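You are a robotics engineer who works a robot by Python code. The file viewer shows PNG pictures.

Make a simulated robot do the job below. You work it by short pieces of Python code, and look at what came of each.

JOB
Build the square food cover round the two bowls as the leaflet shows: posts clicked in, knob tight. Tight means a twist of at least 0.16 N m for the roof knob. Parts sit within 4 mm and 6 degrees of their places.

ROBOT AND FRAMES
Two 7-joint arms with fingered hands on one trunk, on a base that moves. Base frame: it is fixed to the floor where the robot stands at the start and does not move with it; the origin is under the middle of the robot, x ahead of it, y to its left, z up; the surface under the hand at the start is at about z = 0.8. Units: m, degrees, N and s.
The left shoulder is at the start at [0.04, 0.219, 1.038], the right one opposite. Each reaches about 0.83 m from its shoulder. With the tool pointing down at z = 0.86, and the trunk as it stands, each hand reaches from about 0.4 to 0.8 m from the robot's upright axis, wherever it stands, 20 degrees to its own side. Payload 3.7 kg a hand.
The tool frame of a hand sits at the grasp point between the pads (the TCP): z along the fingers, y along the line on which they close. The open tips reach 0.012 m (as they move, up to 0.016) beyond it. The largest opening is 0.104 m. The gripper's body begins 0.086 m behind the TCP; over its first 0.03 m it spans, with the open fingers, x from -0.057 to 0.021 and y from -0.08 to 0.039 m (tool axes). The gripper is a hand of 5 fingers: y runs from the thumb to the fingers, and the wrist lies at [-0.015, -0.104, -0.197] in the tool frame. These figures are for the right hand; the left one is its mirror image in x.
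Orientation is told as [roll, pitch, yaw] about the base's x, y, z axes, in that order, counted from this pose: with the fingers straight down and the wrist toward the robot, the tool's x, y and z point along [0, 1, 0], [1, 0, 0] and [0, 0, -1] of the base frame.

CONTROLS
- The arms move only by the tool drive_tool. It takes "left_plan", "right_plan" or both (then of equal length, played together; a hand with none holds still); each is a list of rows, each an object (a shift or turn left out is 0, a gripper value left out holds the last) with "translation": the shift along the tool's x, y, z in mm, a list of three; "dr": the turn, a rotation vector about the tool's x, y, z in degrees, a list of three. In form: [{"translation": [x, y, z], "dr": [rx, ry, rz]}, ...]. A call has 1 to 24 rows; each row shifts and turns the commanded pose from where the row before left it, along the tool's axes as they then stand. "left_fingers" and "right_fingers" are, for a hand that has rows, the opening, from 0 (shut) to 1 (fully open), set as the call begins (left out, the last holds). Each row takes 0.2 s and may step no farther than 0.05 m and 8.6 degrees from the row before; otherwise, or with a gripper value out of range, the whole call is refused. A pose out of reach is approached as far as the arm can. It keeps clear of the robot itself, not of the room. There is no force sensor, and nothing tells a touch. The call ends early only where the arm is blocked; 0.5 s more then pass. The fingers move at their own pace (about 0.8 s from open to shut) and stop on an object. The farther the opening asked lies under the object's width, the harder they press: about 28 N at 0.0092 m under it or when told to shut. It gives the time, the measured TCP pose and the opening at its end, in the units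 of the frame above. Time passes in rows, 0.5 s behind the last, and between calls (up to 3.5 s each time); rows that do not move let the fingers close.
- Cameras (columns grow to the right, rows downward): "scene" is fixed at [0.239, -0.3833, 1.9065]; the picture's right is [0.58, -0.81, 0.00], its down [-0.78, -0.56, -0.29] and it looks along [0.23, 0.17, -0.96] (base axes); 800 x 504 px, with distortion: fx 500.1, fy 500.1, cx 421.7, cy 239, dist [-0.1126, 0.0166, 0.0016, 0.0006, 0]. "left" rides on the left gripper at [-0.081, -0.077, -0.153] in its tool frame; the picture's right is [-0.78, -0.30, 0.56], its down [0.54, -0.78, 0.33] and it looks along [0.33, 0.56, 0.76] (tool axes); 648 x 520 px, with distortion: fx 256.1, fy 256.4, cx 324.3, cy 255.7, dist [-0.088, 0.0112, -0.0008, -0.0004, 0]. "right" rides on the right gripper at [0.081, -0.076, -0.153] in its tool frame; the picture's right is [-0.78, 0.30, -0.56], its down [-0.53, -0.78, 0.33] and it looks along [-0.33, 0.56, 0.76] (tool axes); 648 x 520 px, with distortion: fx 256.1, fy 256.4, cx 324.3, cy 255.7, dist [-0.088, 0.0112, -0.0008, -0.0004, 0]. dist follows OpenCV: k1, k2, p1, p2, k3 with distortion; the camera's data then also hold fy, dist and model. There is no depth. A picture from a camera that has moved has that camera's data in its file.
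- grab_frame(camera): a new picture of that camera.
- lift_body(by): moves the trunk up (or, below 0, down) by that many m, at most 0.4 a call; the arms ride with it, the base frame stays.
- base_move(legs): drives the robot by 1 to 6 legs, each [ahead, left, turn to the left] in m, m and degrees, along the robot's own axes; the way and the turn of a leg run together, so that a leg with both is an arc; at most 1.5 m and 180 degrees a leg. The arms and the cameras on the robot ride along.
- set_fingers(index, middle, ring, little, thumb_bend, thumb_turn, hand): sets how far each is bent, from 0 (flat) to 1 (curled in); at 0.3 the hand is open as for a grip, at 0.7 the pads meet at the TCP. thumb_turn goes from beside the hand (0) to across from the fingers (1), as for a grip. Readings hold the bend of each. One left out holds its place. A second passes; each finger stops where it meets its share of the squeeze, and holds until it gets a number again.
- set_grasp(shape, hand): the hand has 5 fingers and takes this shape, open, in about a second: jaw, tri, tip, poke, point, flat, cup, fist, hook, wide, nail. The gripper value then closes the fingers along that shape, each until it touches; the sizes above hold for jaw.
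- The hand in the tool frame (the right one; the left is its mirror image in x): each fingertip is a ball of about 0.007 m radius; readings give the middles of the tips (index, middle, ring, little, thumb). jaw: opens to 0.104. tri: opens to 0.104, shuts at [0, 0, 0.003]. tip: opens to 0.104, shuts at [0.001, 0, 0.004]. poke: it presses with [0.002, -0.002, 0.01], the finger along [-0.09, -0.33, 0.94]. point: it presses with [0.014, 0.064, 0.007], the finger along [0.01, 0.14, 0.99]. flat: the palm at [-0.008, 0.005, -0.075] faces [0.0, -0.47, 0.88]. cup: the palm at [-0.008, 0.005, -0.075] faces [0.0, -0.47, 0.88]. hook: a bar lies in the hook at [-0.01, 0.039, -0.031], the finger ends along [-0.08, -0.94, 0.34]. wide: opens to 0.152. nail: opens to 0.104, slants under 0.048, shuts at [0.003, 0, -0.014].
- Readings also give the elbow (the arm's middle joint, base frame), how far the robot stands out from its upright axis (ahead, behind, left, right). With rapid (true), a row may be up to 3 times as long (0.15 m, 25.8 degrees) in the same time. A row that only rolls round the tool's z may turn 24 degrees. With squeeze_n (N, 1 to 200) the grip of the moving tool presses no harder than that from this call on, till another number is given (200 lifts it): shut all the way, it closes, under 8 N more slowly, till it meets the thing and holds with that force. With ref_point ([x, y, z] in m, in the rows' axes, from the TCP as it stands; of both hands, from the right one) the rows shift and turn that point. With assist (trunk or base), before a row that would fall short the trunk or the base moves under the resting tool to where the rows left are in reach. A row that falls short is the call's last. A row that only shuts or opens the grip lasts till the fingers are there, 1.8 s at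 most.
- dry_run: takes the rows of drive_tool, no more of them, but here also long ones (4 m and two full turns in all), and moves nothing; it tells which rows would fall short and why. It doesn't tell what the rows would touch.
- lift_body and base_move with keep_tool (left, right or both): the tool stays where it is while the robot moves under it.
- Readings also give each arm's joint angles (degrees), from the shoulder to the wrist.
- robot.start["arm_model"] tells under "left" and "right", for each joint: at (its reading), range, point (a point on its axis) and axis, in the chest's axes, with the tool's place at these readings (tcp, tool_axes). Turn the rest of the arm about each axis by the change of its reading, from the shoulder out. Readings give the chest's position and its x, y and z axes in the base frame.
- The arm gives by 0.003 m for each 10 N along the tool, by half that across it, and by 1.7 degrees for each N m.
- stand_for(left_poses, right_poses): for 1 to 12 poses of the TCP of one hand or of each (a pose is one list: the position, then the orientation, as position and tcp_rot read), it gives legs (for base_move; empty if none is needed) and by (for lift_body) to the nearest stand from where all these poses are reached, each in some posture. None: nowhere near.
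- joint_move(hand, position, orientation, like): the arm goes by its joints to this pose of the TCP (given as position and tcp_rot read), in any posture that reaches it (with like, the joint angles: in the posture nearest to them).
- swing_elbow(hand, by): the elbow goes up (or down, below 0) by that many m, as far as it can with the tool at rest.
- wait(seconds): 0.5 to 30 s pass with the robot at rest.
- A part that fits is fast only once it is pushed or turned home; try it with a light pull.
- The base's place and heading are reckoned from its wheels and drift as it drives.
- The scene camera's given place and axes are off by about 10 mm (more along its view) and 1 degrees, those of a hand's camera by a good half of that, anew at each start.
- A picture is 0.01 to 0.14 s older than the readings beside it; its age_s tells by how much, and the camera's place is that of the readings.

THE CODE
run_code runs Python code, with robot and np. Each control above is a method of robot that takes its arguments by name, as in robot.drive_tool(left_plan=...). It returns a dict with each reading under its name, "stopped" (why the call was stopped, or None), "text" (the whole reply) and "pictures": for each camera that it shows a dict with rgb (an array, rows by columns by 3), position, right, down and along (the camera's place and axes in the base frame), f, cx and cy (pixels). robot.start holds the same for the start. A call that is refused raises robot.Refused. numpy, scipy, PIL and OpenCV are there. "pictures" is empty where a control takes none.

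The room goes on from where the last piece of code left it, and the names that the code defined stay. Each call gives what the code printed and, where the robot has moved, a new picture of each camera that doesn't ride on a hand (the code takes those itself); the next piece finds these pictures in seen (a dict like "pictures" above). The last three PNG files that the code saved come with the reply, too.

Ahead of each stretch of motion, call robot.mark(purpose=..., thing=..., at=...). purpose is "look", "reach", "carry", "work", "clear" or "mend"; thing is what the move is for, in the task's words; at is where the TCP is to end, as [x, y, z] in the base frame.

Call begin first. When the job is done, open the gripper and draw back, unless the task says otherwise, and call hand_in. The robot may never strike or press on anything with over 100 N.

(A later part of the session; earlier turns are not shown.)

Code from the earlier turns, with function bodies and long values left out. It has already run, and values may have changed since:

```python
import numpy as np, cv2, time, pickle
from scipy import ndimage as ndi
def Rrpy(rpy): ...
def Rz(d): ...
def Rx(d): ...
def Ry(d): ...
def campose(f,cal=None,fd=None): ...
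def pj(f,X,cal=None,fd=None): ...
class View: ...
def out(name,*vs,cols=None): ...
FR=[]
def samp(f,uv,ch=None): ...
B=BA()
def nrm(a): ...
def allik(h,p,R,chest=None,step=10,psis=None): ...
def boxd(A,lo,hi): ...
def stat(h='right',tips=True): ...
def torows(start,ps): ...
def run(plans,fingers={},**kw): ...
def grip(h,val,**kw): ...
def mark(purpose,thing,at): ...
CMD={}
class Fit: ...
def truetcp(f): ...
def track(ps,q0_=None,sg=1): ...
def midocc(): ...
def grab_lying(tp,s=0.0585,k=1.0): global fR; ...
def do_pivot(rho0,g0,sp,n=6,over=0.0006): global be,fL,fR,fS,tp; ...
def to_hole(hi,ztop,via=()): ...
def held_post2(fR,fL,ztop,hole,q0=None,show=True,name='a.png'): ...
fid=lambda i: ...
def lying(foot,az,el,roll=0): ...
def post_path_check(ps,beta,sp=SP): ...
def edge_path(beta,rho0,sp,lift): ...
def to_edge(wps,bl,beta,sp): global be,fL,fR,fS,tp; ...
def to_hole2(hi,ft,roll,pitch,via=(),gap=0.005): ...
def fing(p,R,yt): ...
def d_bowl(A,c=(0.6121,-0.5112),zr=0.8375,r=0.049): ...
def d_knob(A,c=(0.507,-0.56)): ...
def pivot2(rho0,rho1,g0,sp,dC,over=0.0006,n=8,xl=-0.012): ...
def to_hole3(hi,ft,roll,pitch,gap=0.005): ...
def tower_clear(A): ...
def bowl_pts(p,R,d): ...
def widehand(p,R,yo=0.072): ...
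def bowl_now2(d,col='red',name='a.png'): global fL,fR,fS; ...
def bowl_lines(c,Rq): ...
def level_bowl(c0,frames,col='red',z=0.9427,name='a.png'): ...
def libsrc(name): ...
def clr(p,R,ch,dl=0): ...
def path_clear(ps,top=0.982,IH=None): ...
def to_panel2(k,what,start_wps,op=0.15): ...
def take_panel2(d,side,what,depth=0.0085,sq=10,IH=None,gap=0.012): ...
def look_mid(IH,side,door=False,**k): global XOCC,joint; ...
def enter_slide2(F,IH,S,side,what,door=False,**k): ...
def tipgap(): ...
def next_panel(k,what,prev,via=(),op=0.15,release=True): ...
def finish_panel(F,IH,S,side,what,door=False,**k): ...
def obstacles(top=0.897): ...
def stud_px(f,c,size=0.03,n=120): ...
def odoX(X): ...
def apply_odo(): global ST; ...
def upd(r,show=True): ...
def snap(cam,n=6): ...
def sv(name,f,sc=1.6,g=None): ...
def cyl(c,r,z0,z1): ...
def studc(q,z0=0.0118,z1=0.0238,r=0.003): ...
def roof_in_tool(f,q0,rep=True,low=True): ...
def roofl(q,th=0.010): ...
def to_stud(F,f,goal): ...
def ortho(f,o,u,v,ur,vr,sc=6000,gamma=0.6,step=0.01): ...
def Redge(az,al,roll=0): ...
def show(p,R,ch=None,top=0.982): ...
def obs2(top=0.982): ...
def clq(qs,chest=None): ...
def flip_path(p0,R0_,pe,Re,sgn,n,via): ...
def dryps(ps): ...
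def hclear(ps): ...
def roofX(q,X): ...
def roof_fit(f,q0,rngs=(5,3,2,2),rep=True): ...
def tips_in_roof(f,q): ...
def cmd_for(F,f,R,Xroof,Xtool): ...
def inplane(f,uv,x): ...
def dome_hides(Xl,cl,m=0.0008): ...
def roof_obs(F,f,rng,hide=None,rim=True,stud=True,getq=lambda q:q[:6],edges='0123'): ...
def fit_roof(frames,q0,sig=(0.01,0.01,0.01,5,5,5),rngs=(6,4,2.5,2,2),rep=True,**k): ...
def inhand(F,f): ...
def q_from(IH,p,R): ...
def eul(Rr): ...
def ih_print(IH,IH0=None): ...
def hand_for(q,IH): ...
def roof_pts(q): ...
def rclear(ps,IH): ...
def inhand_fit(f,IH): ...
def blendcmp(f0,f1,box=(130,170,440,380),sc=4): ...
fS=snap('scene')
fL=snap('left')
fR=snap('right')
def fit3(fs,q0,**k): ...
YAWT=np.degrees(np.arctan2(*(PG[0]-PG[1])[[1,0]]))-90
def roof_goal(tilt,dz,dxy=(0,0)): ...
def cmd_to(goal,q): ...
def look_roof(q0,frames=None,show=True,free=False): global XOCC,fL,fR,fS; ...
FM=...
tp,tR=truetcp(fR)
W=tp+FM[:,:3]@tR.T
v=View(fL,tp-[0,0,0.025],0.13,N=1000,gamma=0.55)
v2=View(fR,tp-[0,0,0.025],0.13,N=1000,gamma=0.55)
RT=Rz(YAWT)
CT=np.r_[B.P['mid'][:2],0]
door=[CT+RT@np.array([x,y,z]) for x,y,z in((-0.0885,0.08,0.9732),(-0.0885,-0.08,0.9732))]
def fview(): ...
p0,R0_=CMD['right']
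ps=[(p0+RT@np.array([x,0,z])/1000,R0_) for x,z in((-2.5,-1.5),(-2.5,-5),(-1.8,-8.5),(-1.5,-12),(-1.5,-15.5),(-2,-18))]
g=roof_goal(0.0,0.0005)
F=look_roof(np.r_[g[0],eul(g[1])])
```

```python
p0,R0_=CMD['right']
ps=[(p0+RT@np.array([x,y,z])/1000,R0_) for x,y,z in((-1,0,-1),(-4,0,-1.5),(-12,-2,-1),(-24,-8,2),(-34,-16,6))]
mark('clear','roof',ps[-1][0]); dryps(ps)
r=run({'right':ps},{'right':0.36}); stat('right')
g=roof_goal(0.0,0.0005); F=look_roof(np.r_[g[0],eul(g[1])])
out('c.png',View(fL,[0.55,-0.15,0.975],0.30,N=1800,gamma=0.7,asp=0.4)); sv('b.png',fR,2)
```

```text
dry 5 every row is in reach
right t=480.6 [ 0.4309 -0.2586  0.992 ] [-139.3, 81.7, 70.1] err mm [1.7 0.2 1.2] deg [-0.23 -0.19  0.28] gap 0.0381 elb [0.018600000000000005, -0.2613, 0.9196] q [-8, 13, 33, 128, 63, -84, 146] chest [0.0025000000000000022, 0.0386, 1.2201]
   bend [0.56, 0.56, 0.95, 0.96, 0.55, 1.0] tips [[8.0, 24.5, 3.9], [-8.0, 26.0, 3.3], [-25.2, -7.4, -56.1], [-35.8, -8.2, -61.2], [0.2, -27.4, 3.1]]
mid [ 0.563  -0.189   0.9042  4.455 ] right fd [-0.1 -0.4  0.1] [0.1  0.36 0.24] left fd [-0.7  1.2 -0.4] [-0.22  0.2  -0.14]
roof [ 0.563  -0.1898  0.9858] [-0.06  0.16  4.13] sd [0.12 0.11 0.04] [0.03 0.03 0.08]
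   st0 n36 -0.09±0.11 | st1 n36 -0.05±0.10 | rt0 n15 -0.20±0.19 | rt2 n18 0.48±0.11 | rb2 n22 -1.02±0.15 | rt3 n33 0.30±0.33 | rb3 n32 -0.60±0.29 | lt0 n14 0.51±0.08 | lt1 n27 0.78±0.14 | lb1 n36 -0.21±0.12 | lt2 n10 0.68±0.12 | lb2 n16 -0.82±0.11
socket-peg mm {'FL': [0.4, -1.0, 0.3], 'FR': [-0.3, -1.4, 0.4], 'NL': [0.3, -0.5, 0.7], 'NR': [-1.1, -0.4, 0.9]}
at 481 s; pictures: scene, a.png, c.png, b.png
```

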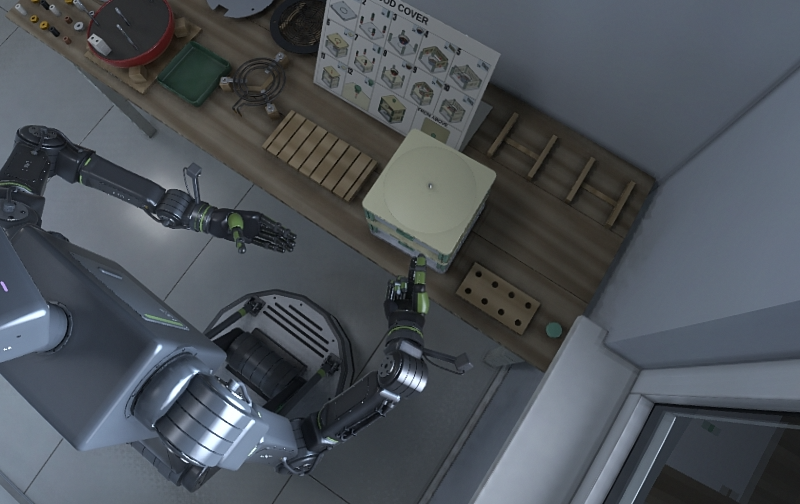

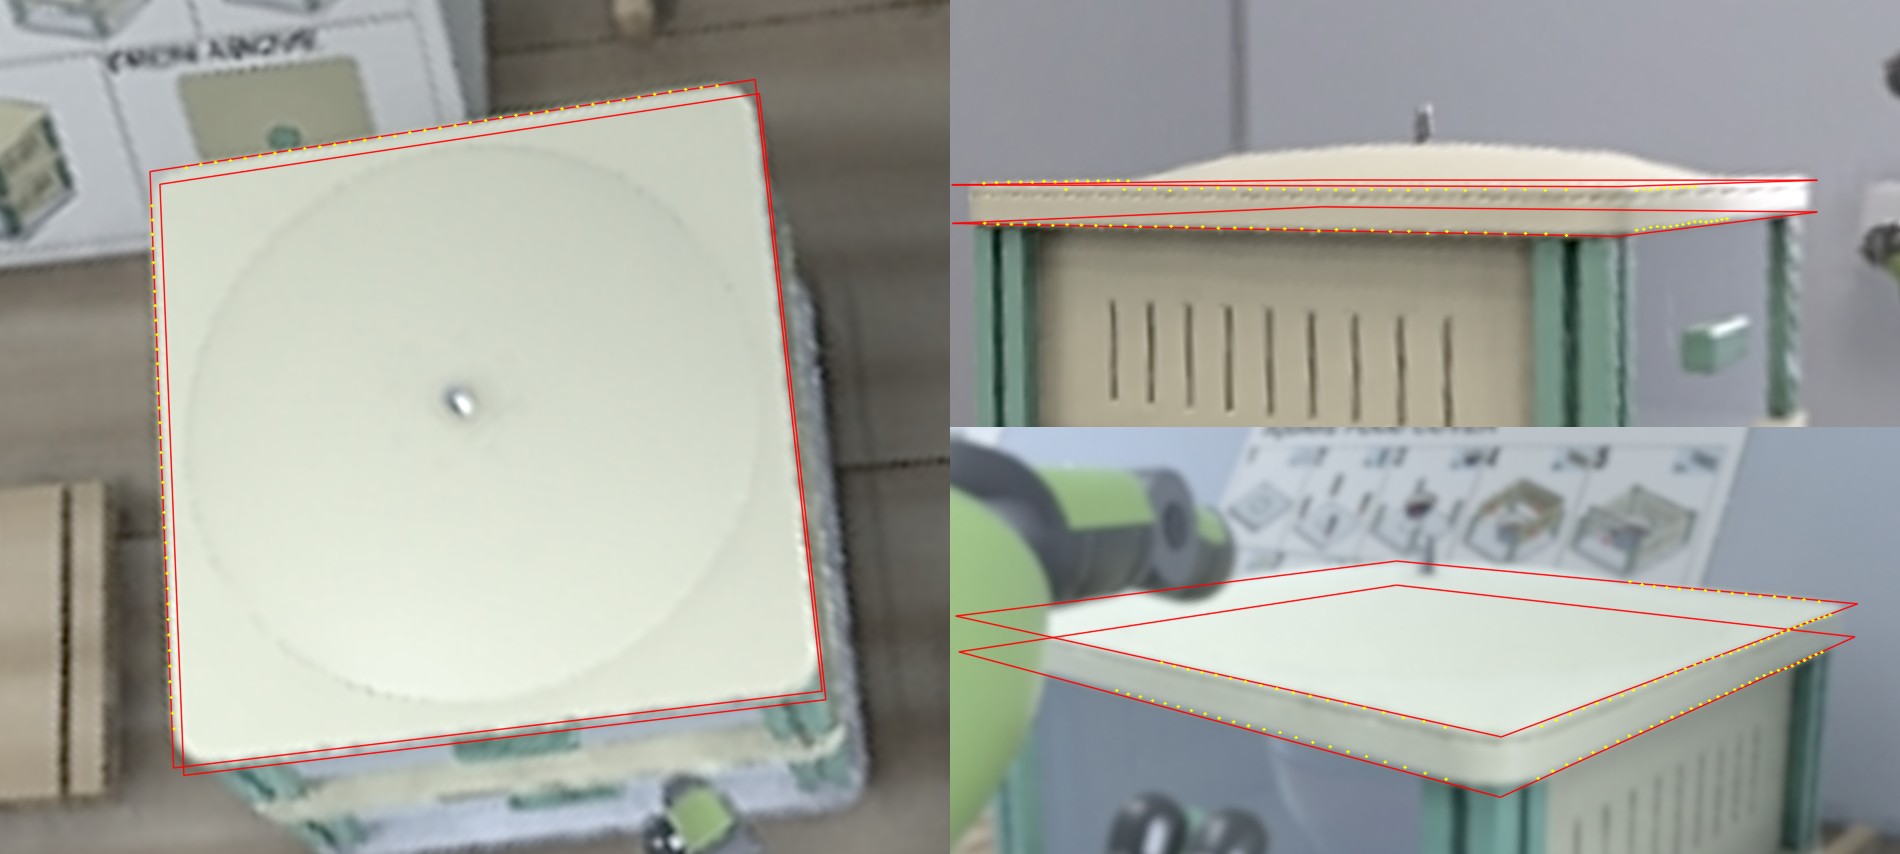

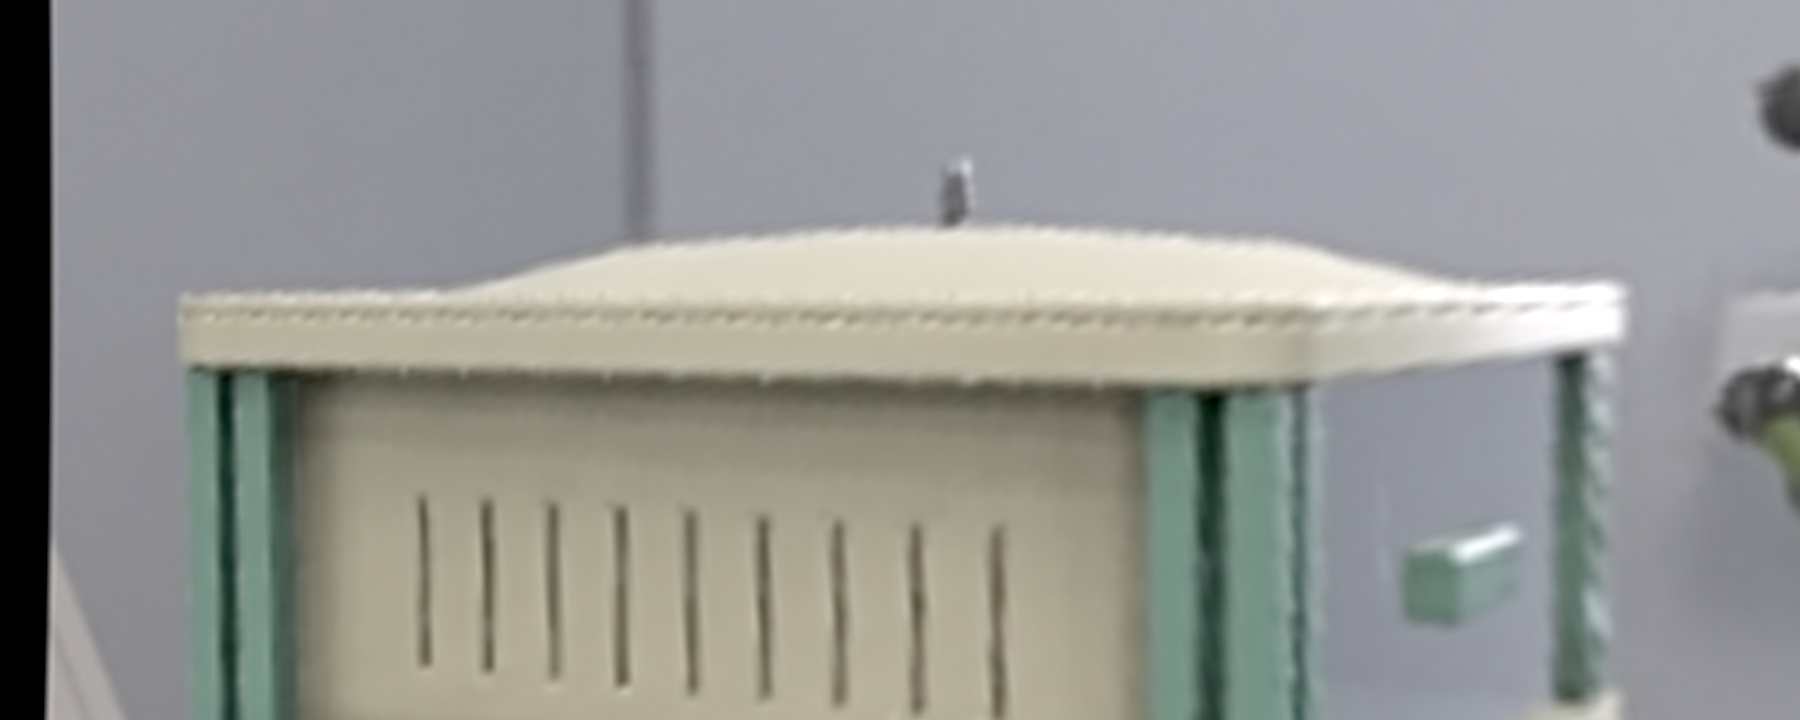

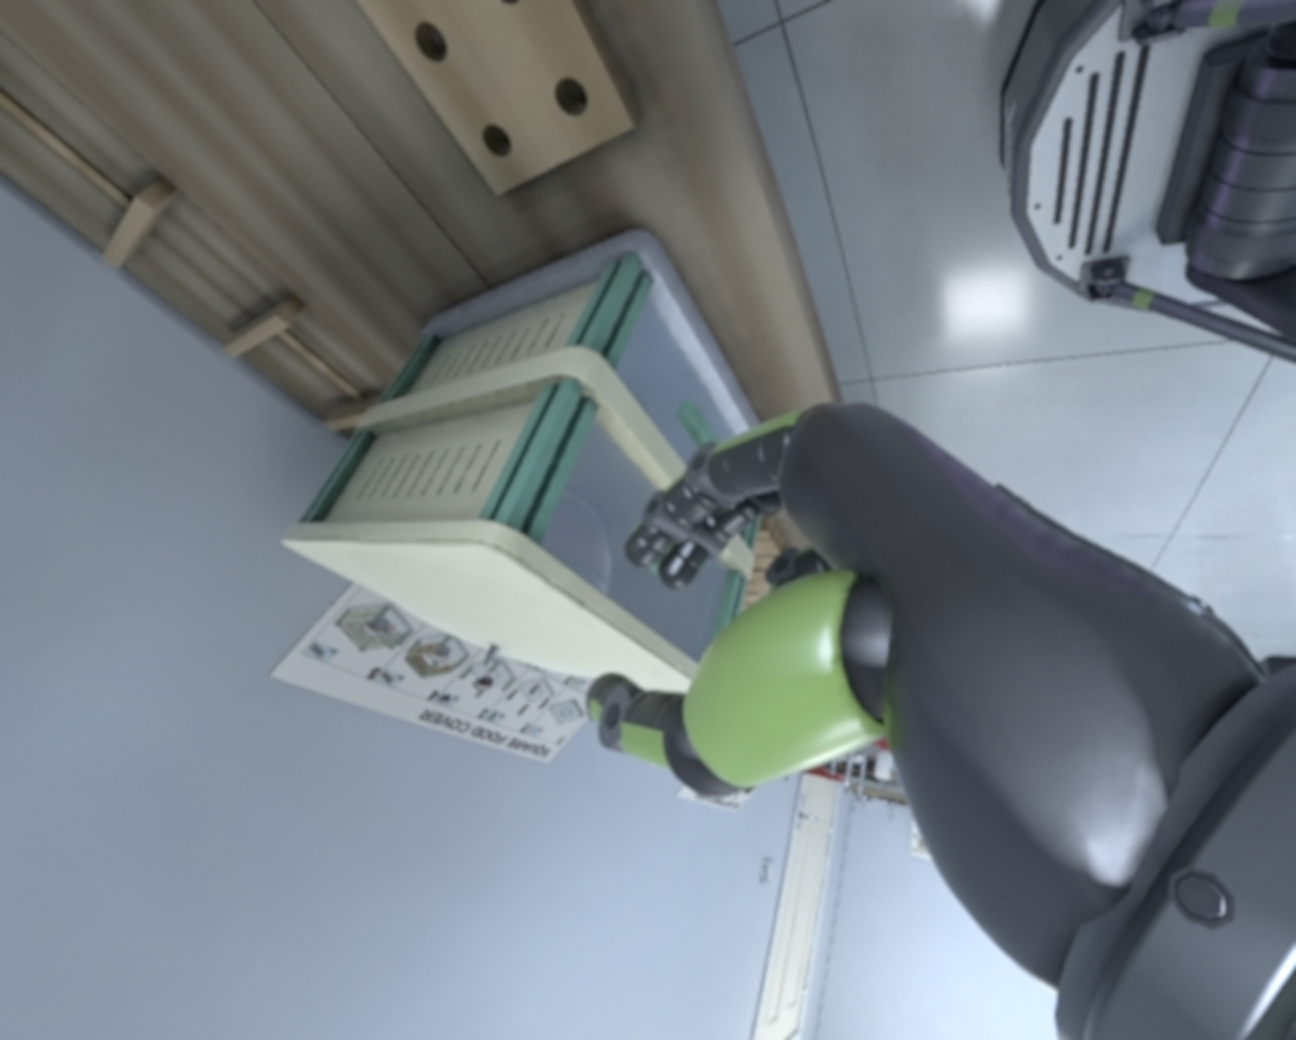

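```python
qRoof=F.q.copy(); K0=np.array([0.507,-0.560,0.815])
cand=[]
for f in FR:
    if f['cam']=='scene': continue
    pos,Rc=campose(f); c=Rc@(K0-pos); u=pj(f,K0[None])[0]
    if c[2]>0 and 15<u[0]<630 and 15<u[1]<505 and nrm(c)[2]>0.45:
        col=samp(f,u[None,None])[0,0]
        if col[1]>col[0]+12: cand.append((np.linalg.norm(c),f['id'],np.degrees(np.arcsin((pos[2]-K0[2])/np.linalg.norm(c))),np.degrees(np.arctan2(*(pos-K0)[[1,0]]))))
cand.sort(); print([(round(a,2),b,int(c),int(d)) for a,b,c,d in cand[:24]]); print([(round(a,2),b,int(c),int(d)) for a,b,c,d in cand if c<30][:12])
ids=[c[1] for c in cand[:3]]+[c[1] for c in cand if c[2]<35][:2]+[fL['id']]
out('a.png',*[View(fid(i),K0,0.08,N=600,gamma=0.7) for i in ids],cols=3); print(ids)
```

```text
[(np.float64(0.2), 361, 23, 120), (np.float64(0.22), 360, 26, 120), (np.float64(0.22), 388, 45, 65), (np.float64(0.22), 389, 45, 66), (np.float64(0.23), 337, 50, 111), (np.float64(0.24), 313, 47, 108), (np.float64(0.24), 365, 41, 111), (np.float64(0.24), 366, 41, 111), (np.float64(0.25), 363, 45, 112), (np.float64(0.26), 312, 50, 109), (np.float64(0.26), 295, 45, 109), (np.float64(0.26), 294, 45, 109), (np.float64(0.26), 94, 49, 124), (np.float64(0.27), 386, 54, 67), (np.float64(0.27), 293, 49, 110), (np.float64(0.29), 79, 43, 118), (np.float64(0.31), 362, 24, 105), (np.float64(0.32), 63, 38, 113), (np.float64(0.32), 287, 69, 60), (np.float64(0.32), 290, 69, 60), (np.float64(0.33), 291, 50, 114), (np.float64(0.34), 62, 42, 113), (np.float64(0.35), 17, 34, 111), (np.float64(0.36), 30, 39, 102)]
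[(np.float64(0.2), 361, 23, 120), (np.float64(0.22), 360, 26, 120), (np.float64(0.31), 362, 24, 105), (np.float64(0.41), 367, 29, 93), (np.float64(0.41), 340, 29, 93), (np.float64(0.41), 107, 29, 106), (np.float64(0.51), 39, 24, 101), (np.float64(0.53), 206, 29, 103), (np.float64(0.61), 348, 29, 102), (np.float64(0.62), 358, 25, 102), (np.float64(0.62), 351, 26, 102), (np.float64(0.74), 267, 13, 100)]
[361, 360, 388, 361, 360, 542]
at 481 s; pictures: a.png
```

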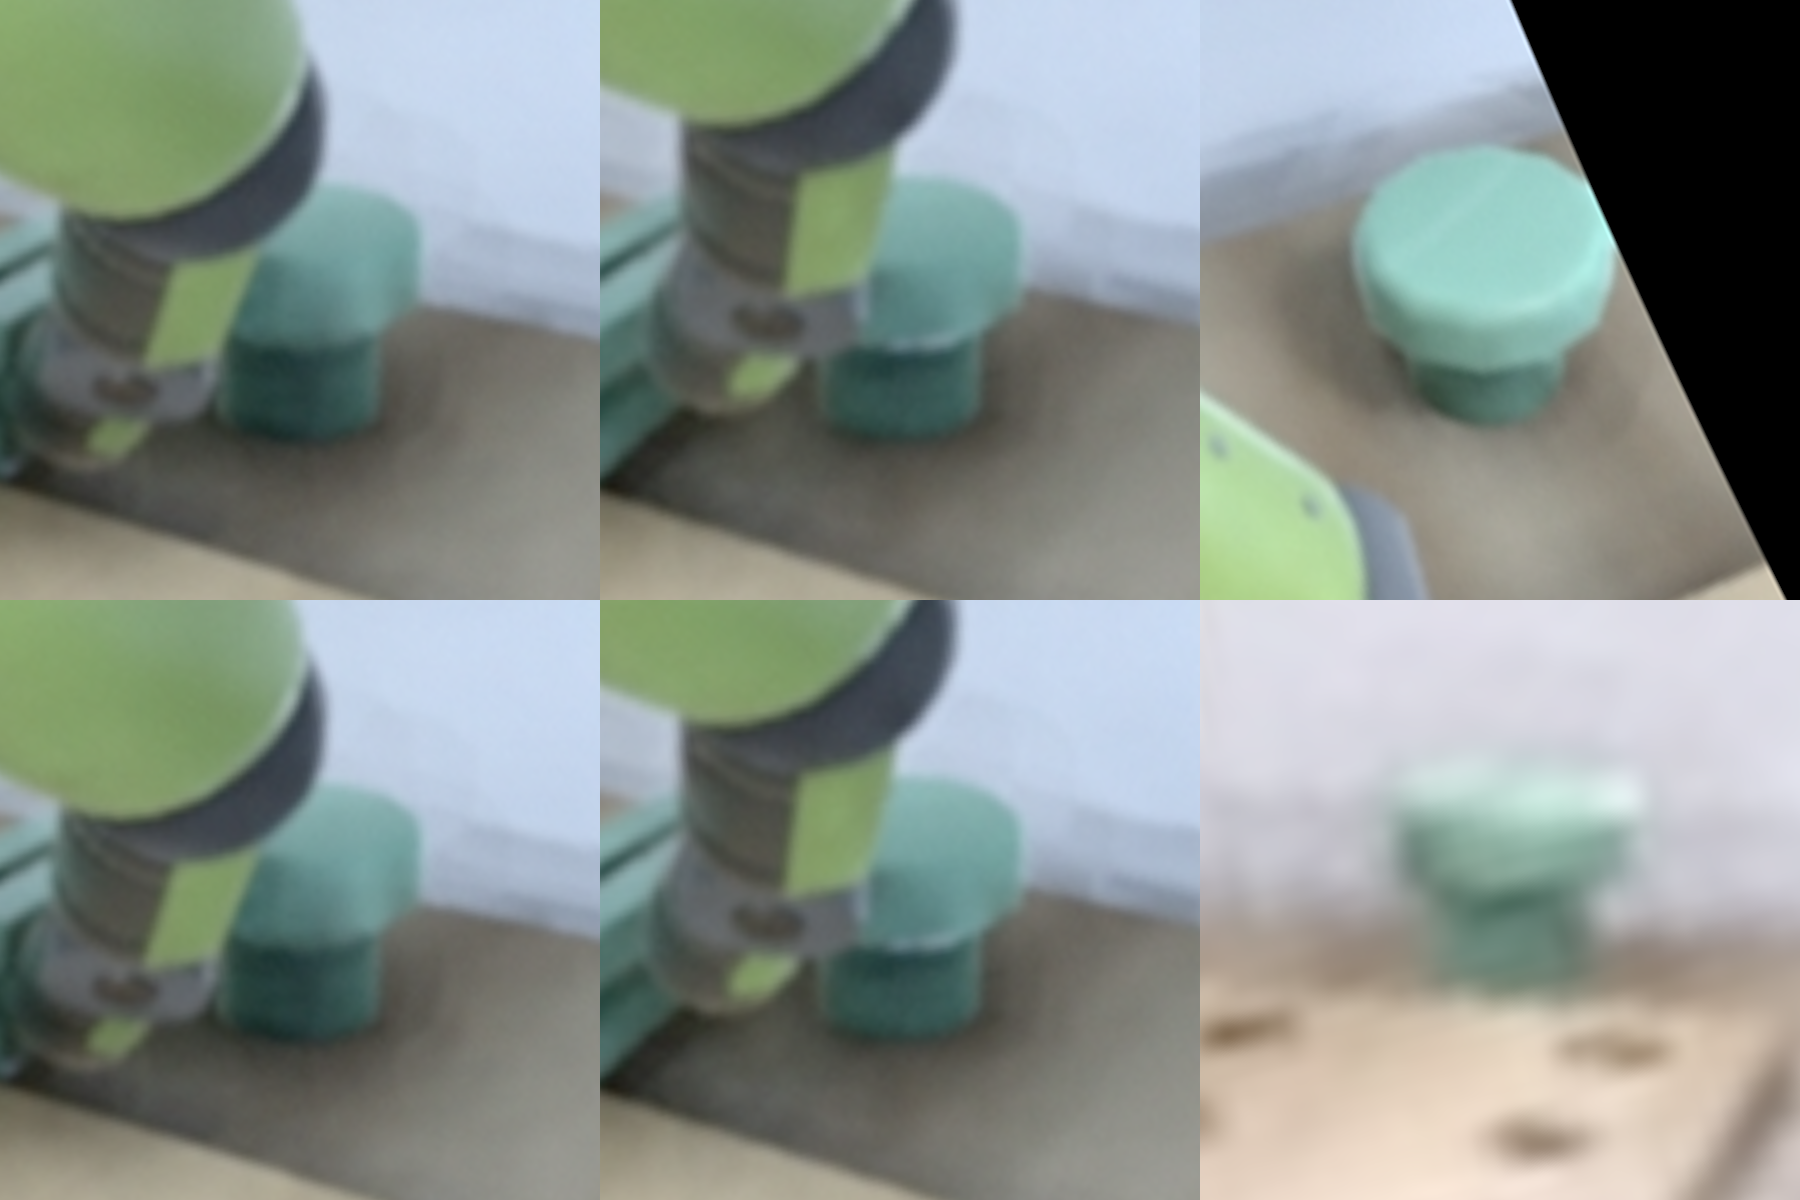

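```python
KD=dict(Rh=0.0165,Hh=0.011,Rs=0.0103,Ht=0.026,bev=0.0012)
def knobR(q): return Rx(q[3])@Ry(q[4])
def knob_rings(D,n=72):
    a=np.linspace(0,2*np.pi,n,endpoint=False); c=np.c_[np.cos(a),np.sin(a),0*a]; b=D['bev']
    head=np.vstack([c*(D['Rh']-b),c*D['Rh']+[0,0,-b],c*D['Rh']+[0,0,-D['Hh']+b*0.5],c*(D['Rh']-b*0.5)+[0,0,-D['Hh']]]); stem=np.vstack([c*D['Rs']+[0,0,-D['Hh']],c*D['Rs']+[0,0,-D['Ht']]])
    return head,stem
def kX(q,Xl): return q[:3]+Xl@knobR(q).T
def isgreen(c): return (c[...,1]-c[...,0])/(c[...,1]+c[...,0]+1)
def knob_obs(F,f,rng,getq=lambda p:p[:5],getD=lambda p:KD,hide=None,thr=0.06):
    from scipy.spatial import ConvexHull
    q=getq(F.q); D=getD(F.q); parts=knob_rings(D); U=[pj(f,kX(q,P)) for P in parts]; hulls=[ConvexHull(u) for u in U]
    for k in(0,1):
        vs=hulls[k].vertices; I=[];J=[];T=[]
        for i,j in zip(vs,np.roll(vs,-1)):
            L=np.linalg.norm(U[k][j]-U[k][i]); m=max(1,int(L/1.2))
            if L<0.25: continue
            for t in (np.arange(m)+0.5)/m: I.append(i);J.append(j);T.append(t)
        I,J,T=np.array(I),np.array(J),np.array(T)[:,None]; u=U[k][I]*(1-T)+U[k][J]*T; t=U[k][J]-U[k][I]; t/=np.linalg.norm(t,axis=1)[:,None]; n=np.c_[t[:,1],-t[:,0]]
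        n*=np.sign(((u-U[k].mean(0))*n).sum(1))[:,None]
        eq=hulls[1-k].equations; ok=(u@eq[:,:2].T+eq[:,2]).max(1)>2.0
        s=np.arange(-rng-2.5,rng+2.5,0.1); C=samp(f,u[:,None]+s[None,:,None]*n[:,None]).astype(float); G=isgreen(C)
        Dg=-ndi.gaussian_filter1d(G,5,axis=1,order=1); kk=np.argmax(Dg[:,25:-25],1)+25; ar=np.arange(len(kk))
        ci,co=C[ar,kk-24],C[ar,np.minimum(kk+24,len(s)-1)]
        # refine on the colour blend between inside and outside
        w=((C-co[:,None])*(ci-co)[:,None]).sum(-1)/(((ci-co)**2).sum(-1)[:,None]+1e-6); msk=np.abs(np.arange(len(s))[None]-kk[:,None])<=24
        e=s[kk-24]+(np.clip(w,0,1)*msk).sum(1)*0.1
        ok&=(isgreen(ci)>thr)&(isgreen(co)<isgreen(ci)-0.06)&(ci[:,2]>ci[:,0])&(kk>25)&(kk<len(s)-26)&(u[:,0]>8)&(u[:,0]<f['img'].shape[1]-8)&(u[:,1]>8)&(u[:,1]<f['img'].shape[0]-8)
        ok&=~((co[:,1]>co[:,2]+25)&(co[:,1]>co[:,0]+8))
        if hide is not None: ok&=~hide(f,u,co)
        if ok.sum()>=4:
            def fn(p,k=k,I=I[ok],J=J[ok],T=T[ok]):
                P=knob_rings(getD(p))[k]; return kX(getq(p),P[I]*(1-T)+P[J]*T)
            F.add('hs'[k],f,fn,(u+e[:,None]*n)[ok],n[ok],0.5)
fs=[fid(i) for i in (388,337,313,365,363,295,386,362,287)]+[fS]
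getD=lambda p:dict(Rh=p[5],Hh=p[6],Rs=p[7],Ht=p[2]-0.800,bev=0.0012)
FK=Fit([0.507,-0.560,0.8262,0,0,0.0165,0.011,0.0103],[0.005,0.005,0.002,0.01,0.01,0.002,0.002,0.002])
for rg in (4,2.5,2):
    FK.o=[]
    for f in fs: knob_obs(FK,f,rg,getD=getD)
    FK.solve()
print((FK.q*1000).round(2)); FK.report()
def kl(q,D=KD):
    h,s=knob_rings(D,48); return [kX(q,np.vstack([r_,r_[:1]])) for r_ in (h[:48],h[96:144],s[48:])]
out('a.png',*[FK.draw(View(f,K0,0.06,N=450,gamma=0.7,up=(0,0,1) if f['cam']!='scene' else (1,0,0)).lines(kl(FK.q[:5],getD(FK.q)))) for f in fs[:7]+[fS]],cols=4)
```

```text
[ 508.06 -561.01  827.11   -0.61   -1.21   16.67   10.1    10.63]
   rh n52 -0.99±1.11 | rs n36 0.46±0.63 | rh n25 0.03±0.31 | rs n21 -0.01±0.23 | rh n44 0.08±0.36 | rs n17 0.19±0.39 | rh n14 -0.27±0.46 | rs n36 -0.35±0.57 | rh n39 0.09±0.65 | rs n36 0.00±0.49 | rh n61 -0.43±0.42 | rs n34 0.05±0.51 | rh n46 0.37±0.59 | rh n68 1.01±0.74 | rs n47 -0.84±0.93 | rh n38 0.37±1.40 | sh n50 0.32±0.29
at 481 s; pictures: a.png
```

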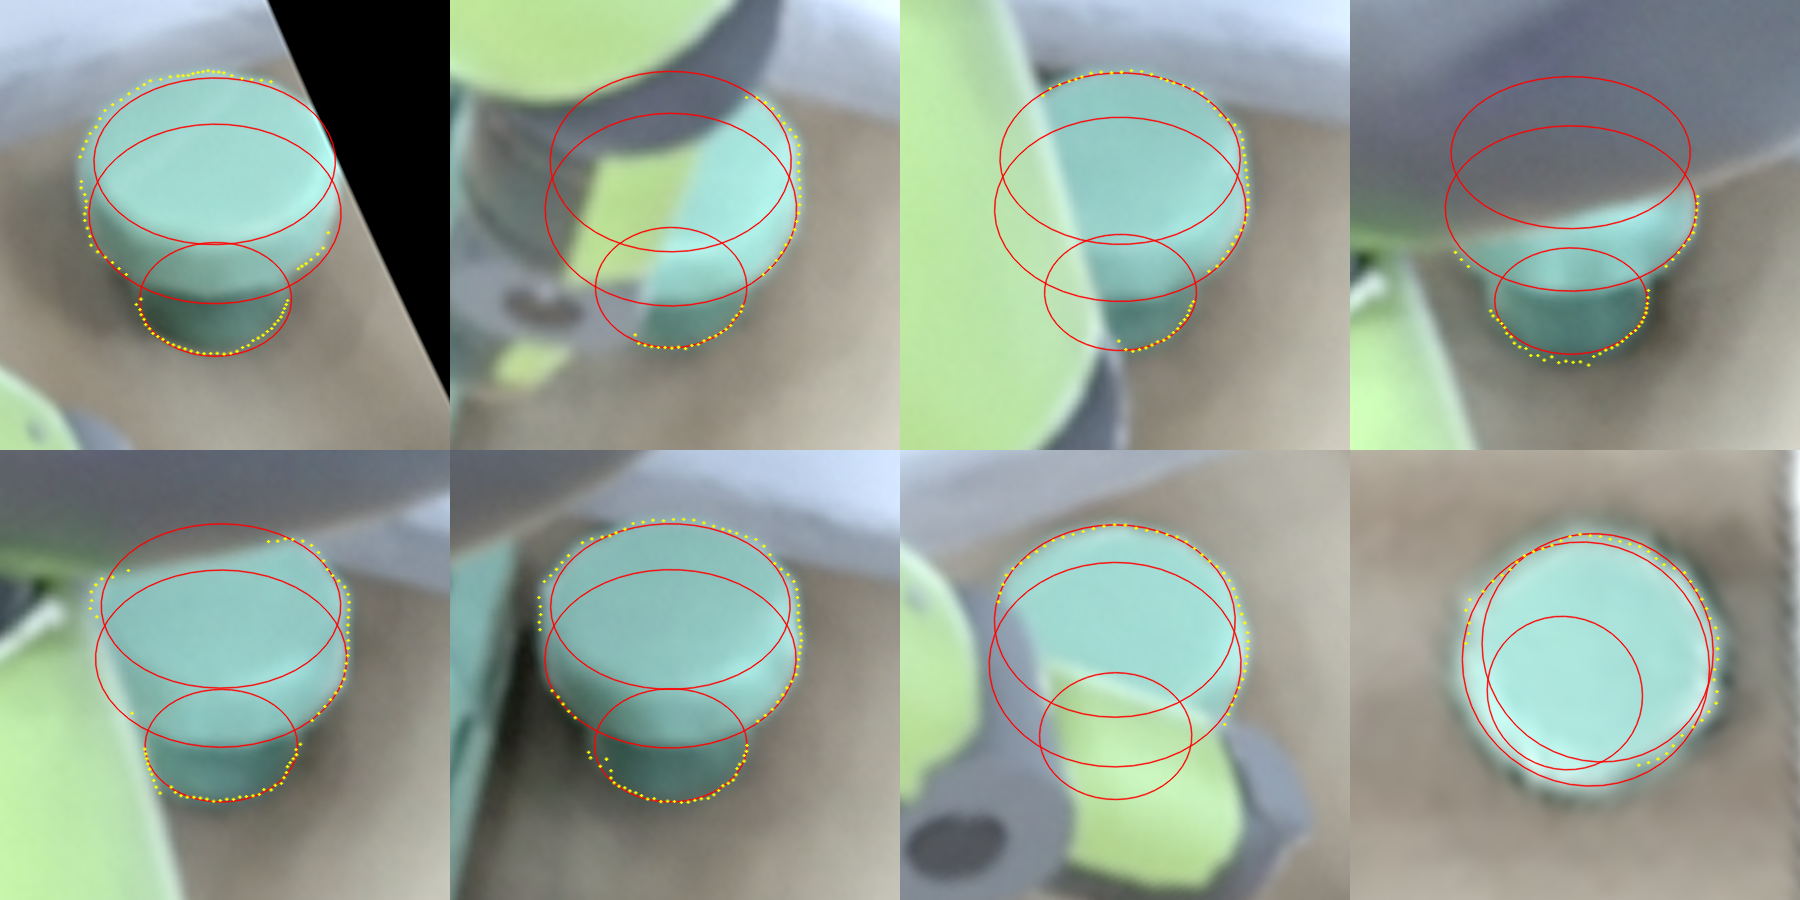

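```python
KD=dict(Rh=0.0167,Hh=0.0103,Rs=0.0104,Ht=0.0268,bev=0.0012); KP=np.array([0.508,-0.561,0.8268])
def boxlines(lo,hi):
    x0,y0,z0=lo;x1,y1,z1=hi; L=[]
    for a,b in(((x0,y1,z1),(x1,y1,z1)),((x0,y1,z0),(x1,y1,z0)),((x1,y0,z1),(x1,y1,z1)),((x1,y0,z0),(x1,y1,z0)),((x1,y1,z0),(x1,y1,z1))): L.append(np.linspace(a,b,20))
    return L
L=boxlines((0.2,-0.607,0.95),(0.53,-0.57,0.985))
vs=[View(f,[0.5,-0.58,0.92],0.35,N=620,gamma=0.7,up=up).lines(L).line(np.linspace([0.42,-0.592,0.8],[0.7,-0.585,0.8],10),(0,255,0)) for f,up in((fS,(1,0,0)),(fL,(0,0,1)),(fid(362),(0,0,1)),(fid(386),(0,0,1)),(fid(287),(0,0,1)),(fid(479),(0,0,1)))]
out('a.png',*vs,cols=3)
def hand2(yt=0.028,shape='tri'):
    y=yt*1000; S=[]
    def cap(a,b,n=4):
        for t in np.linspace(0,1,n): S.append(np.array(a)*(1-t)+np.array(b)*t)
    k=(y-17)/42
    for x,pip in((9,37+11*k),(-8.5,45+19*k)):
        if shape=='tip' and x<0: cap((-8,33,-78,11),(-9,30,-30,9)); continue
        dip=y+(11-15*k)+(3 if x<0 else 0); cap((x,y,4,7),(x,dip,-9-4*k,8),3); cap((x,dip,-9-4*k,8),(x,pip,-33-6*k,10),3); cap((x,pip,-33-6*k,10),(x,31,-80,11)); S.append((x,y+5,11,1.5))
    cap((-26,28,-76,11),(-25,27,-30,9)); cap((-25,27,-30,9),(-25,-5,-35,8)); cap((-46,20,-75,12),(-41,20,-38,9)); cap((-41,20,-38,9),(-37,-5,-45,8))
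    cap((0,-y,3,7.5),(0,-(27+25*k),-15-8*k,8.5),3); cap((0,-(27+25*k),-15-8*k,8.5),(0,-(34+8*k),-48-6*k,11),3); cap((0,-(34+8*k),-48-6*k,11),(5,-24,-88,18)); S.append((0,-y-4,11,1.5))
    for x in(8,-17,-42): cap((x,20,-82,16),(x*0.5-8,-40,-115,22))
    cap((-15,-55,-130,35),(-15,-80,-165,39),3); S.append((-15,-104,-197,55)); cap((84,-82,-163,26),(20,-70,-150,12),4); S.append((80,-95,-180,15))
    return np.array(S,float)/1000
OB={'sill':([-1,-0.8,0.948],[0.535,-0.568,0.988]),'wall':([-1,-0.9,0],[1.2,-0.605,2]),'table':([0.42,-0.595,0.5],[1.0,1.0,0.8]),'holder':([0.455,-0.51,0.8],[0.54,-0.34,0.812]),'tower':([0.455,-0.297,0.8],[0.671,-0.081,0.998])}
def hc2(ps,yt=0.028,shape='tri',keys=None):
    S=hand2(yt,shape); res={}
    for p,R in ps:
        A=np.c_[p+S[:,:3]@R.T,S[:,3]]
        for k,(lo,hi) in OB.items(): res.setdefault(k,[]).append(boxd(A,lo,hi))
    return {k:(int(round(min(v)*1000)) if len(ps)==1 else (int(round(min(v)*1000)),int(np.argmin(v)))) for k,v in res.items()}
def Rknob(psi,tau): return Rrpy([0,0,psi])@Ry(-tau)
print(Rknob(0,20).round(2))
for psi in(0,-15,-30,-45,-60):
    for tau in(12,16,20,24):
        R=Rknob(psi,tau); p=KP-[0,0,0.005]-R@np.array([0,0,0.0035]); c=hc2([(p,R)]); s=[x for x in allik('right',p,R,step=15) if x[3][5]<0 and 20<x[1]<100]
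        print(psi,tau,c,'ik',max([round(x[0]) for x in s]+[0]))
```

```text
[[ 0.    1.    0.  ]
 [ 0.94  0.   -0.34]
 [-0.34  0.   -0.94]]
0 12 {'sill': -17, 'wall': 3, 'table': 11, 'holder': 36, 'tower': 124} ik 59
0 16 {'sill': -9, 'wall': 7, 'table': 11, 'holder': 35, 'tower': 114} ik 62
0 20 {'sill': -1, 'wall': 11, 'table': 10, 'holder': 35, 'tower': 105} ik 65
0 24 {'sill': 5, 'wall': 14, 'table': 10, 'holder': 34, 'tower': 97} ik 68
-15 12 {'sill': -8, 'wall': -1, 'table': 11, 'holder': 37, 'tower': 104} ik 63
-15 16 {'sill': -3, 'wall': 3, 'table': 11, 'holder': 37, 'tower': 94} ik 65
-15 20 {'sill': 2, 'wall': 6, 'table': 10, 'holder': 36, 'tower': 86} ik 66
-15 24 {'sill': 8, 'wall': 10, 'table': 10, 'holder': 35, 'tower': 77} ik 67
-30 12 {'sill': -4, 'wall': -3, 'table': 11, 'holder': 31, 'tower': 96} ik 63
-30 16 {'sill': 0, 'wall': 1, 'table': 11, 'holder': 31, 'tower': 87} ik 64
-30 20 {'sill': 5, 'wall': 4, 'table': 10, 'holder': 30, 'tower': 79} ik 61
-30 24 {'sill': 7, 'wall': 7, 'table': 10, 'holder': 29, 'tower': 72} ik 58
-45 12 {'sill': 0, 'wall': -3, 'table': 11, 'holder': 25, 'tower': 97} ik 58
-45 16 {'sill': 4, 'wall': 0, 'table': 11, 'holder': 25, 'tower': 90} ik 55
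-45 20 {'sill': 5, 'wall': 2, 'table': 10, 'holder': 25, 'tower': 84} ik 52
-45 24 {'sill': 7, 'wall': 4, 'table': 10, 'holder': 25, 'tower': 77} ik 49
-60 12 {'sill': 4, 'wall': -9, 'table': 11, 'holder': 21, 'tower': 107} ik 49
-60 16 {'sill': 5, 'wall': -8, 'table': 11, 'holder': 21, 'tower': 100} ik 46
-60 20 {'sill': 5, 'wall': -7, 'table': 10, 'holder': 21, 'tower': 93} ik 44
-60 24 {'sill': 7, 'wall': -5, 'table': 10, 'holder': 21, 'tower': 86} ik 42
at 481 s; pictures: a.png
```

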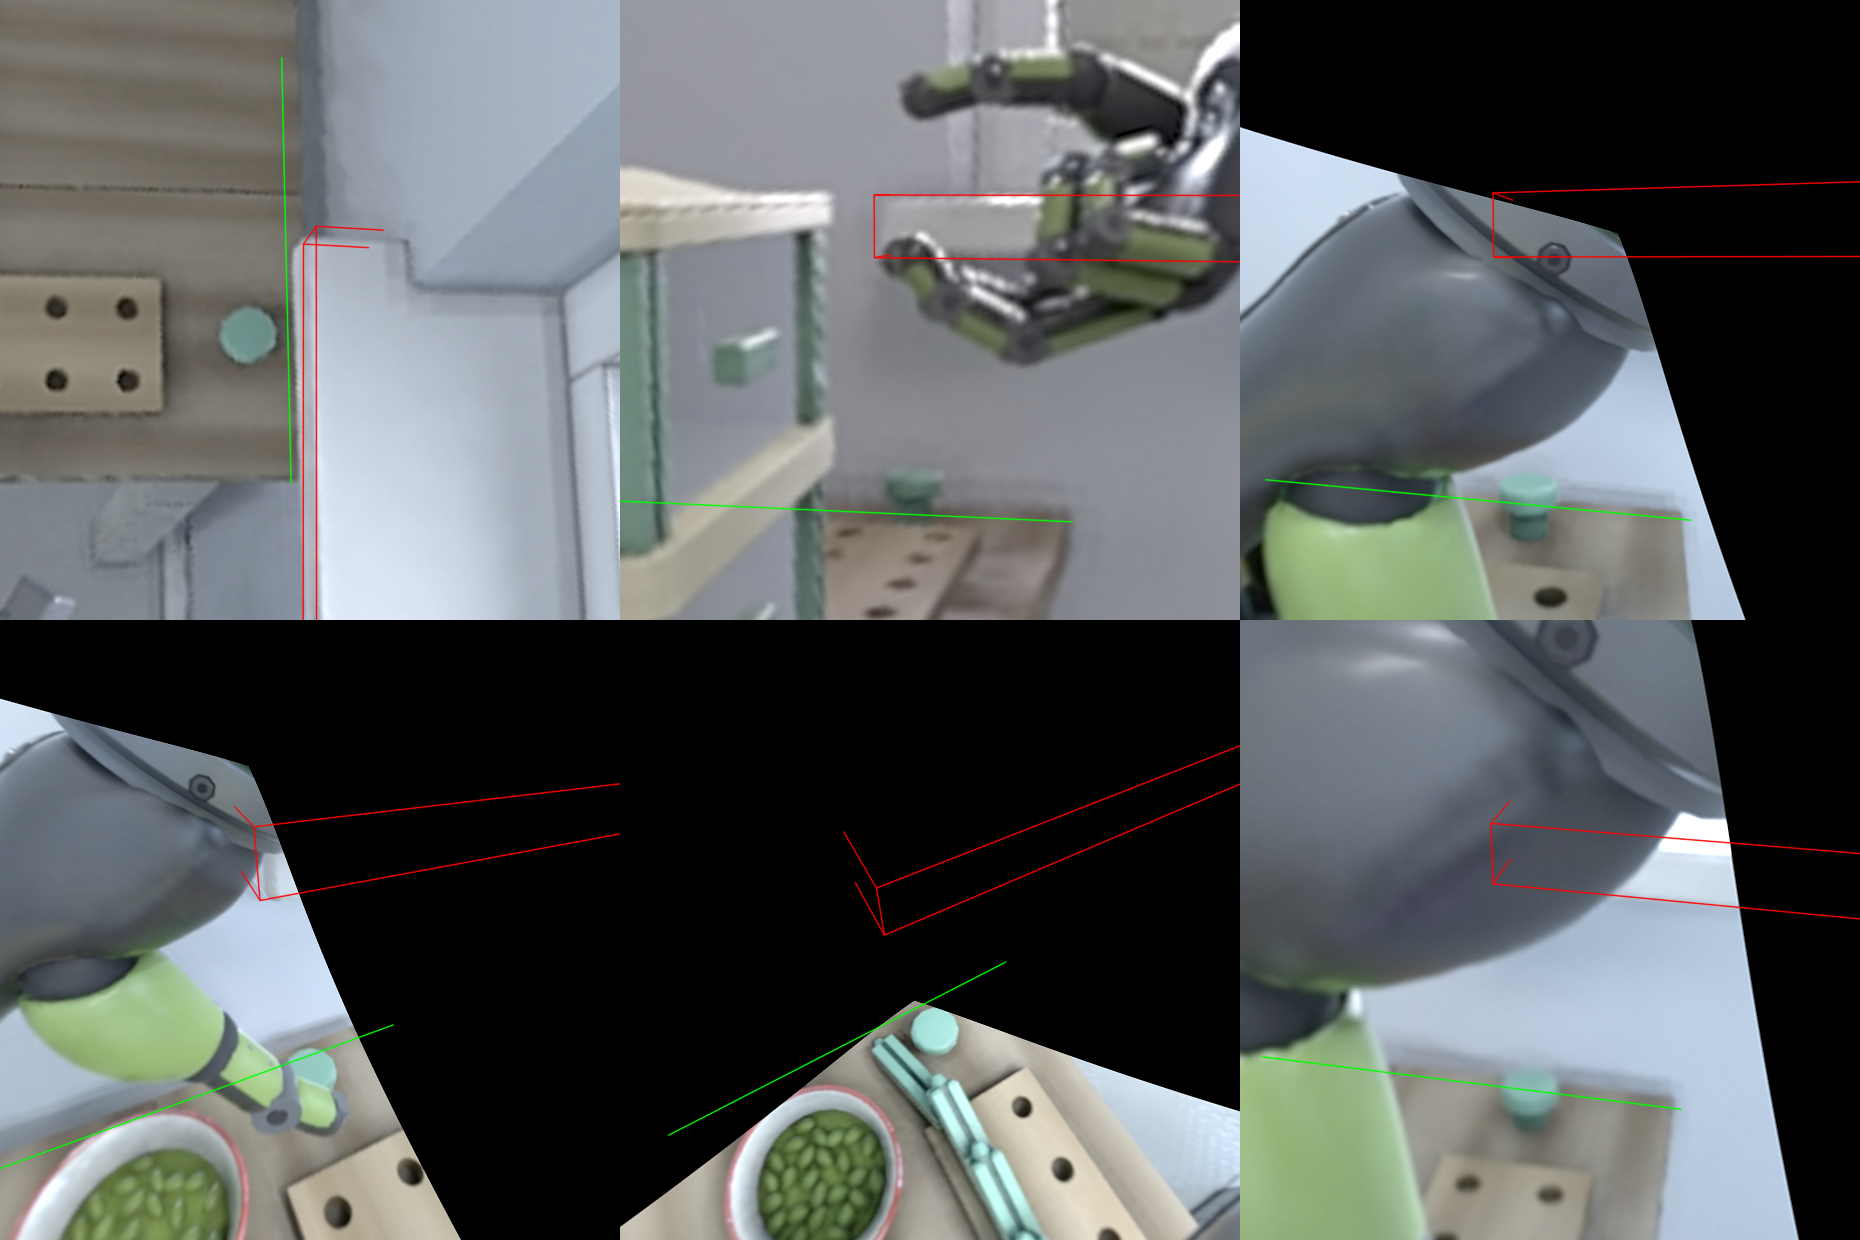

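```python
OB['sill']=([-1,-0.8,0.948],[0.53,-0.564,0.985]); OB['wall']=([-1,-0.9,0],[1.2,-0.607,2])
ZK=-0.0050
for psi in(-10,-20,-30):
    for tau in(30,34,38):
        R=Rknob(psi,tau); p=KP+[0,0,ZK]-R@np.array([0,0,0.0035]); c=hc2([(p,R)],0.031,'tip'); s=[x for x in allik('right',p,R,step=15) if x[3][5]<0 and 20<x[1]<100]
        print(psi,tau,c,'ik',max([round(x[0]) for x in s]+[0]))
RK_=Rknob(-20,35); pK=KP+[0,0,ZK]-RK_@np.array([0,0,0.0035]); pKpre=pK-RK_[:,2]*0.04
print([(x[1],np.round(x[3]).astype(int).tolist(),x[2].round(2).tolist(),clq([x[3]])['sill'][0]) for x in allik('right',pK,RK_,step=15) if x[3][5]<0 and x[1]<120])
p0,R0_=CMD['right']
for via in ([0.40,-0.40,1.0],[0.42,-0.42,0.98],[0.38,-0.38,0.96]):
    ps,ro=flip_path(p0,R0_,pKpre,RK_,-1,24,via); print(via,round(ro),hc2(ps,0.031,'tip'))
    rows=torows((p0,R0_),ps); print(max(np.linalg.norm(r_['dr']) for r_ in rows)); dryps(ps[1::2]+[(pK,RK_)])
```

```text
-10 30 {'sill': 12, 'wall': 19, 'table': 9, 'holder': 36, 'tower': 70} ik 69
-10 34 {'sill': 18, 'wall': 23, 'table': 9, 'holder': 35, 'tower': 63} ik 66
-10 38 {'sill': 22, 'wall': 27, 'table': 9, 'holder': 33, 'tower': 58} ik 63
-20 30 {'sill': 12, 'wall': 16, 'table': 9, 'holder': 32, 'tower': 63} ik 61
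-20 34 {'sill': 17, 'wall': 20, 'table': 9, 'holder': 30, 'tower': 57} ik 58
-20 38 {'sill': 20, 'wall': 24, 'table': 9, 'holder': 29, 'tower': 51} ik 55
-30 30 {'sill': 11, 'wall': 14, 'table': 9, 'holder': 27, 'tower': 62} ik 54
-30 34 {'sill': 16, 'wall': 18, 'table': 9, 'holder': 27, 'tower': 55} ik 51
-30 38 {'sill': 19, 'wall': 21, 'table': 9, 'holder': 26, 'tower': 49} ik 49
[(np.int64(0), [28, 16, 28, 69, -23, -56, -19], [0.2, -0.28, 0.96], 22), (np.int64(15), [24, 23, 16, 69, -16, -59, -9], [0.18, -0.31, 0.97], 22), (np.int64(30), [23, 31, 4, 69, -9, -61, 1], [0.16, -0.35, 0.98], 22), (np.int64(45), [23, 40, -9, 69, -1, -62, 11], [0.16, -0.38, 1.0], 22), (np.int64(60), [26, 47, -23, 69, 6, -62, 21], [0.15, -0.41, 1.03], 22), (np.int64(75), [33, 54, -41, 69, 14, -60, 31], [0.16, -0.43, 1.07], 22), (np.int64(90), [45, 59, -64, 69, 21, -58, 41], [0.17, -0.44, 1.1], 22), (np.int64(105), [61, 61, -90, 69, 27, -54, 50], [0.19, -0.45, 1.14], 22)]
[0.4, -0.4, 1.0] -175 {'sill': (12, 22), 'wall': (43, 23), 'table': (42, 23), 'holder': (39, 23), 'tower': (9, 0)}
7.867196255973281
dry 13 every row is in reach
[0.42, -0.42, 0.98] -175 {'sill': (11, 22), 'wall': (43, 23), 'table': (42, 23), 'holder': (39, 23), 'tower': (7, 1)}
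7.867196255973281
dry 13 every row is in reach
[0.38, -0.38, 0.96] -175 {'sill': (13, 23), 'wall': (43, 23), 'table': (42, 23), 'holder': (39, 23), 'tower': (11, 0)}
7.867196255973281
dry 13 every row is in reach
at 481 s; pictures: scene
```

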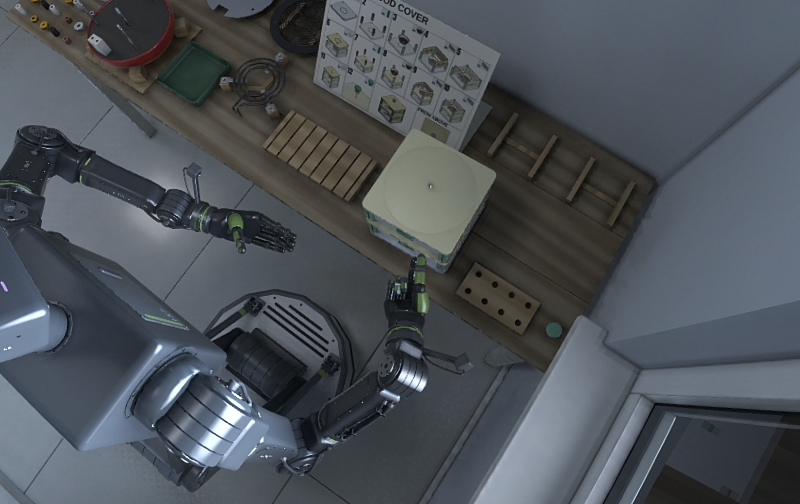

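```python
RK_=Rknob(-10,35); pK=KP+[0,0,ZK]-RK_@np.array([0,0,0.0035]); uk=nrm(RK_[:,0]*[1,1,0]); pKpre=pK+0.038*uk+[0,0,0.022]
ps,ro=flip_path(p0,R0_,pKpre,RK_,-1,24,[0.385,-0.37,0.96]); print(round(ro),hc2(ps,0.031,'tip'),hc2([(pK+(pKpre-pK)*t,RK_) for t in np.linspace(0,1,5)],0.031,'tip'))
qs=track(ps[1::2]); print(clq(qs)); d=dryps(ps+[])
print(max(np.linalg.norm(r_['dr']) for r_ in torows((p0,R0_),ps)))
```

```text
-184 {'sill': (34, 22), 'wall': (61, 23), 'table': (31, 23), 'holder': (23, 23), 'tower': (10, 0)} {'sill': (19, 0), 'wall': (24, 0), 'table': (9, 0), 'holder': (23, 4), 'tower': (25, 4)}
{'tower': (9, 10), 'table': (31, 11), 'sill': (43, 10), 'wall': (43, 11), 'back': (365, 11), 'leaf': (332, 11), 'roof': (197, 11)}
dry 24 every row is in reach
8.091414986885793
at 481 s; pictures: scene
```

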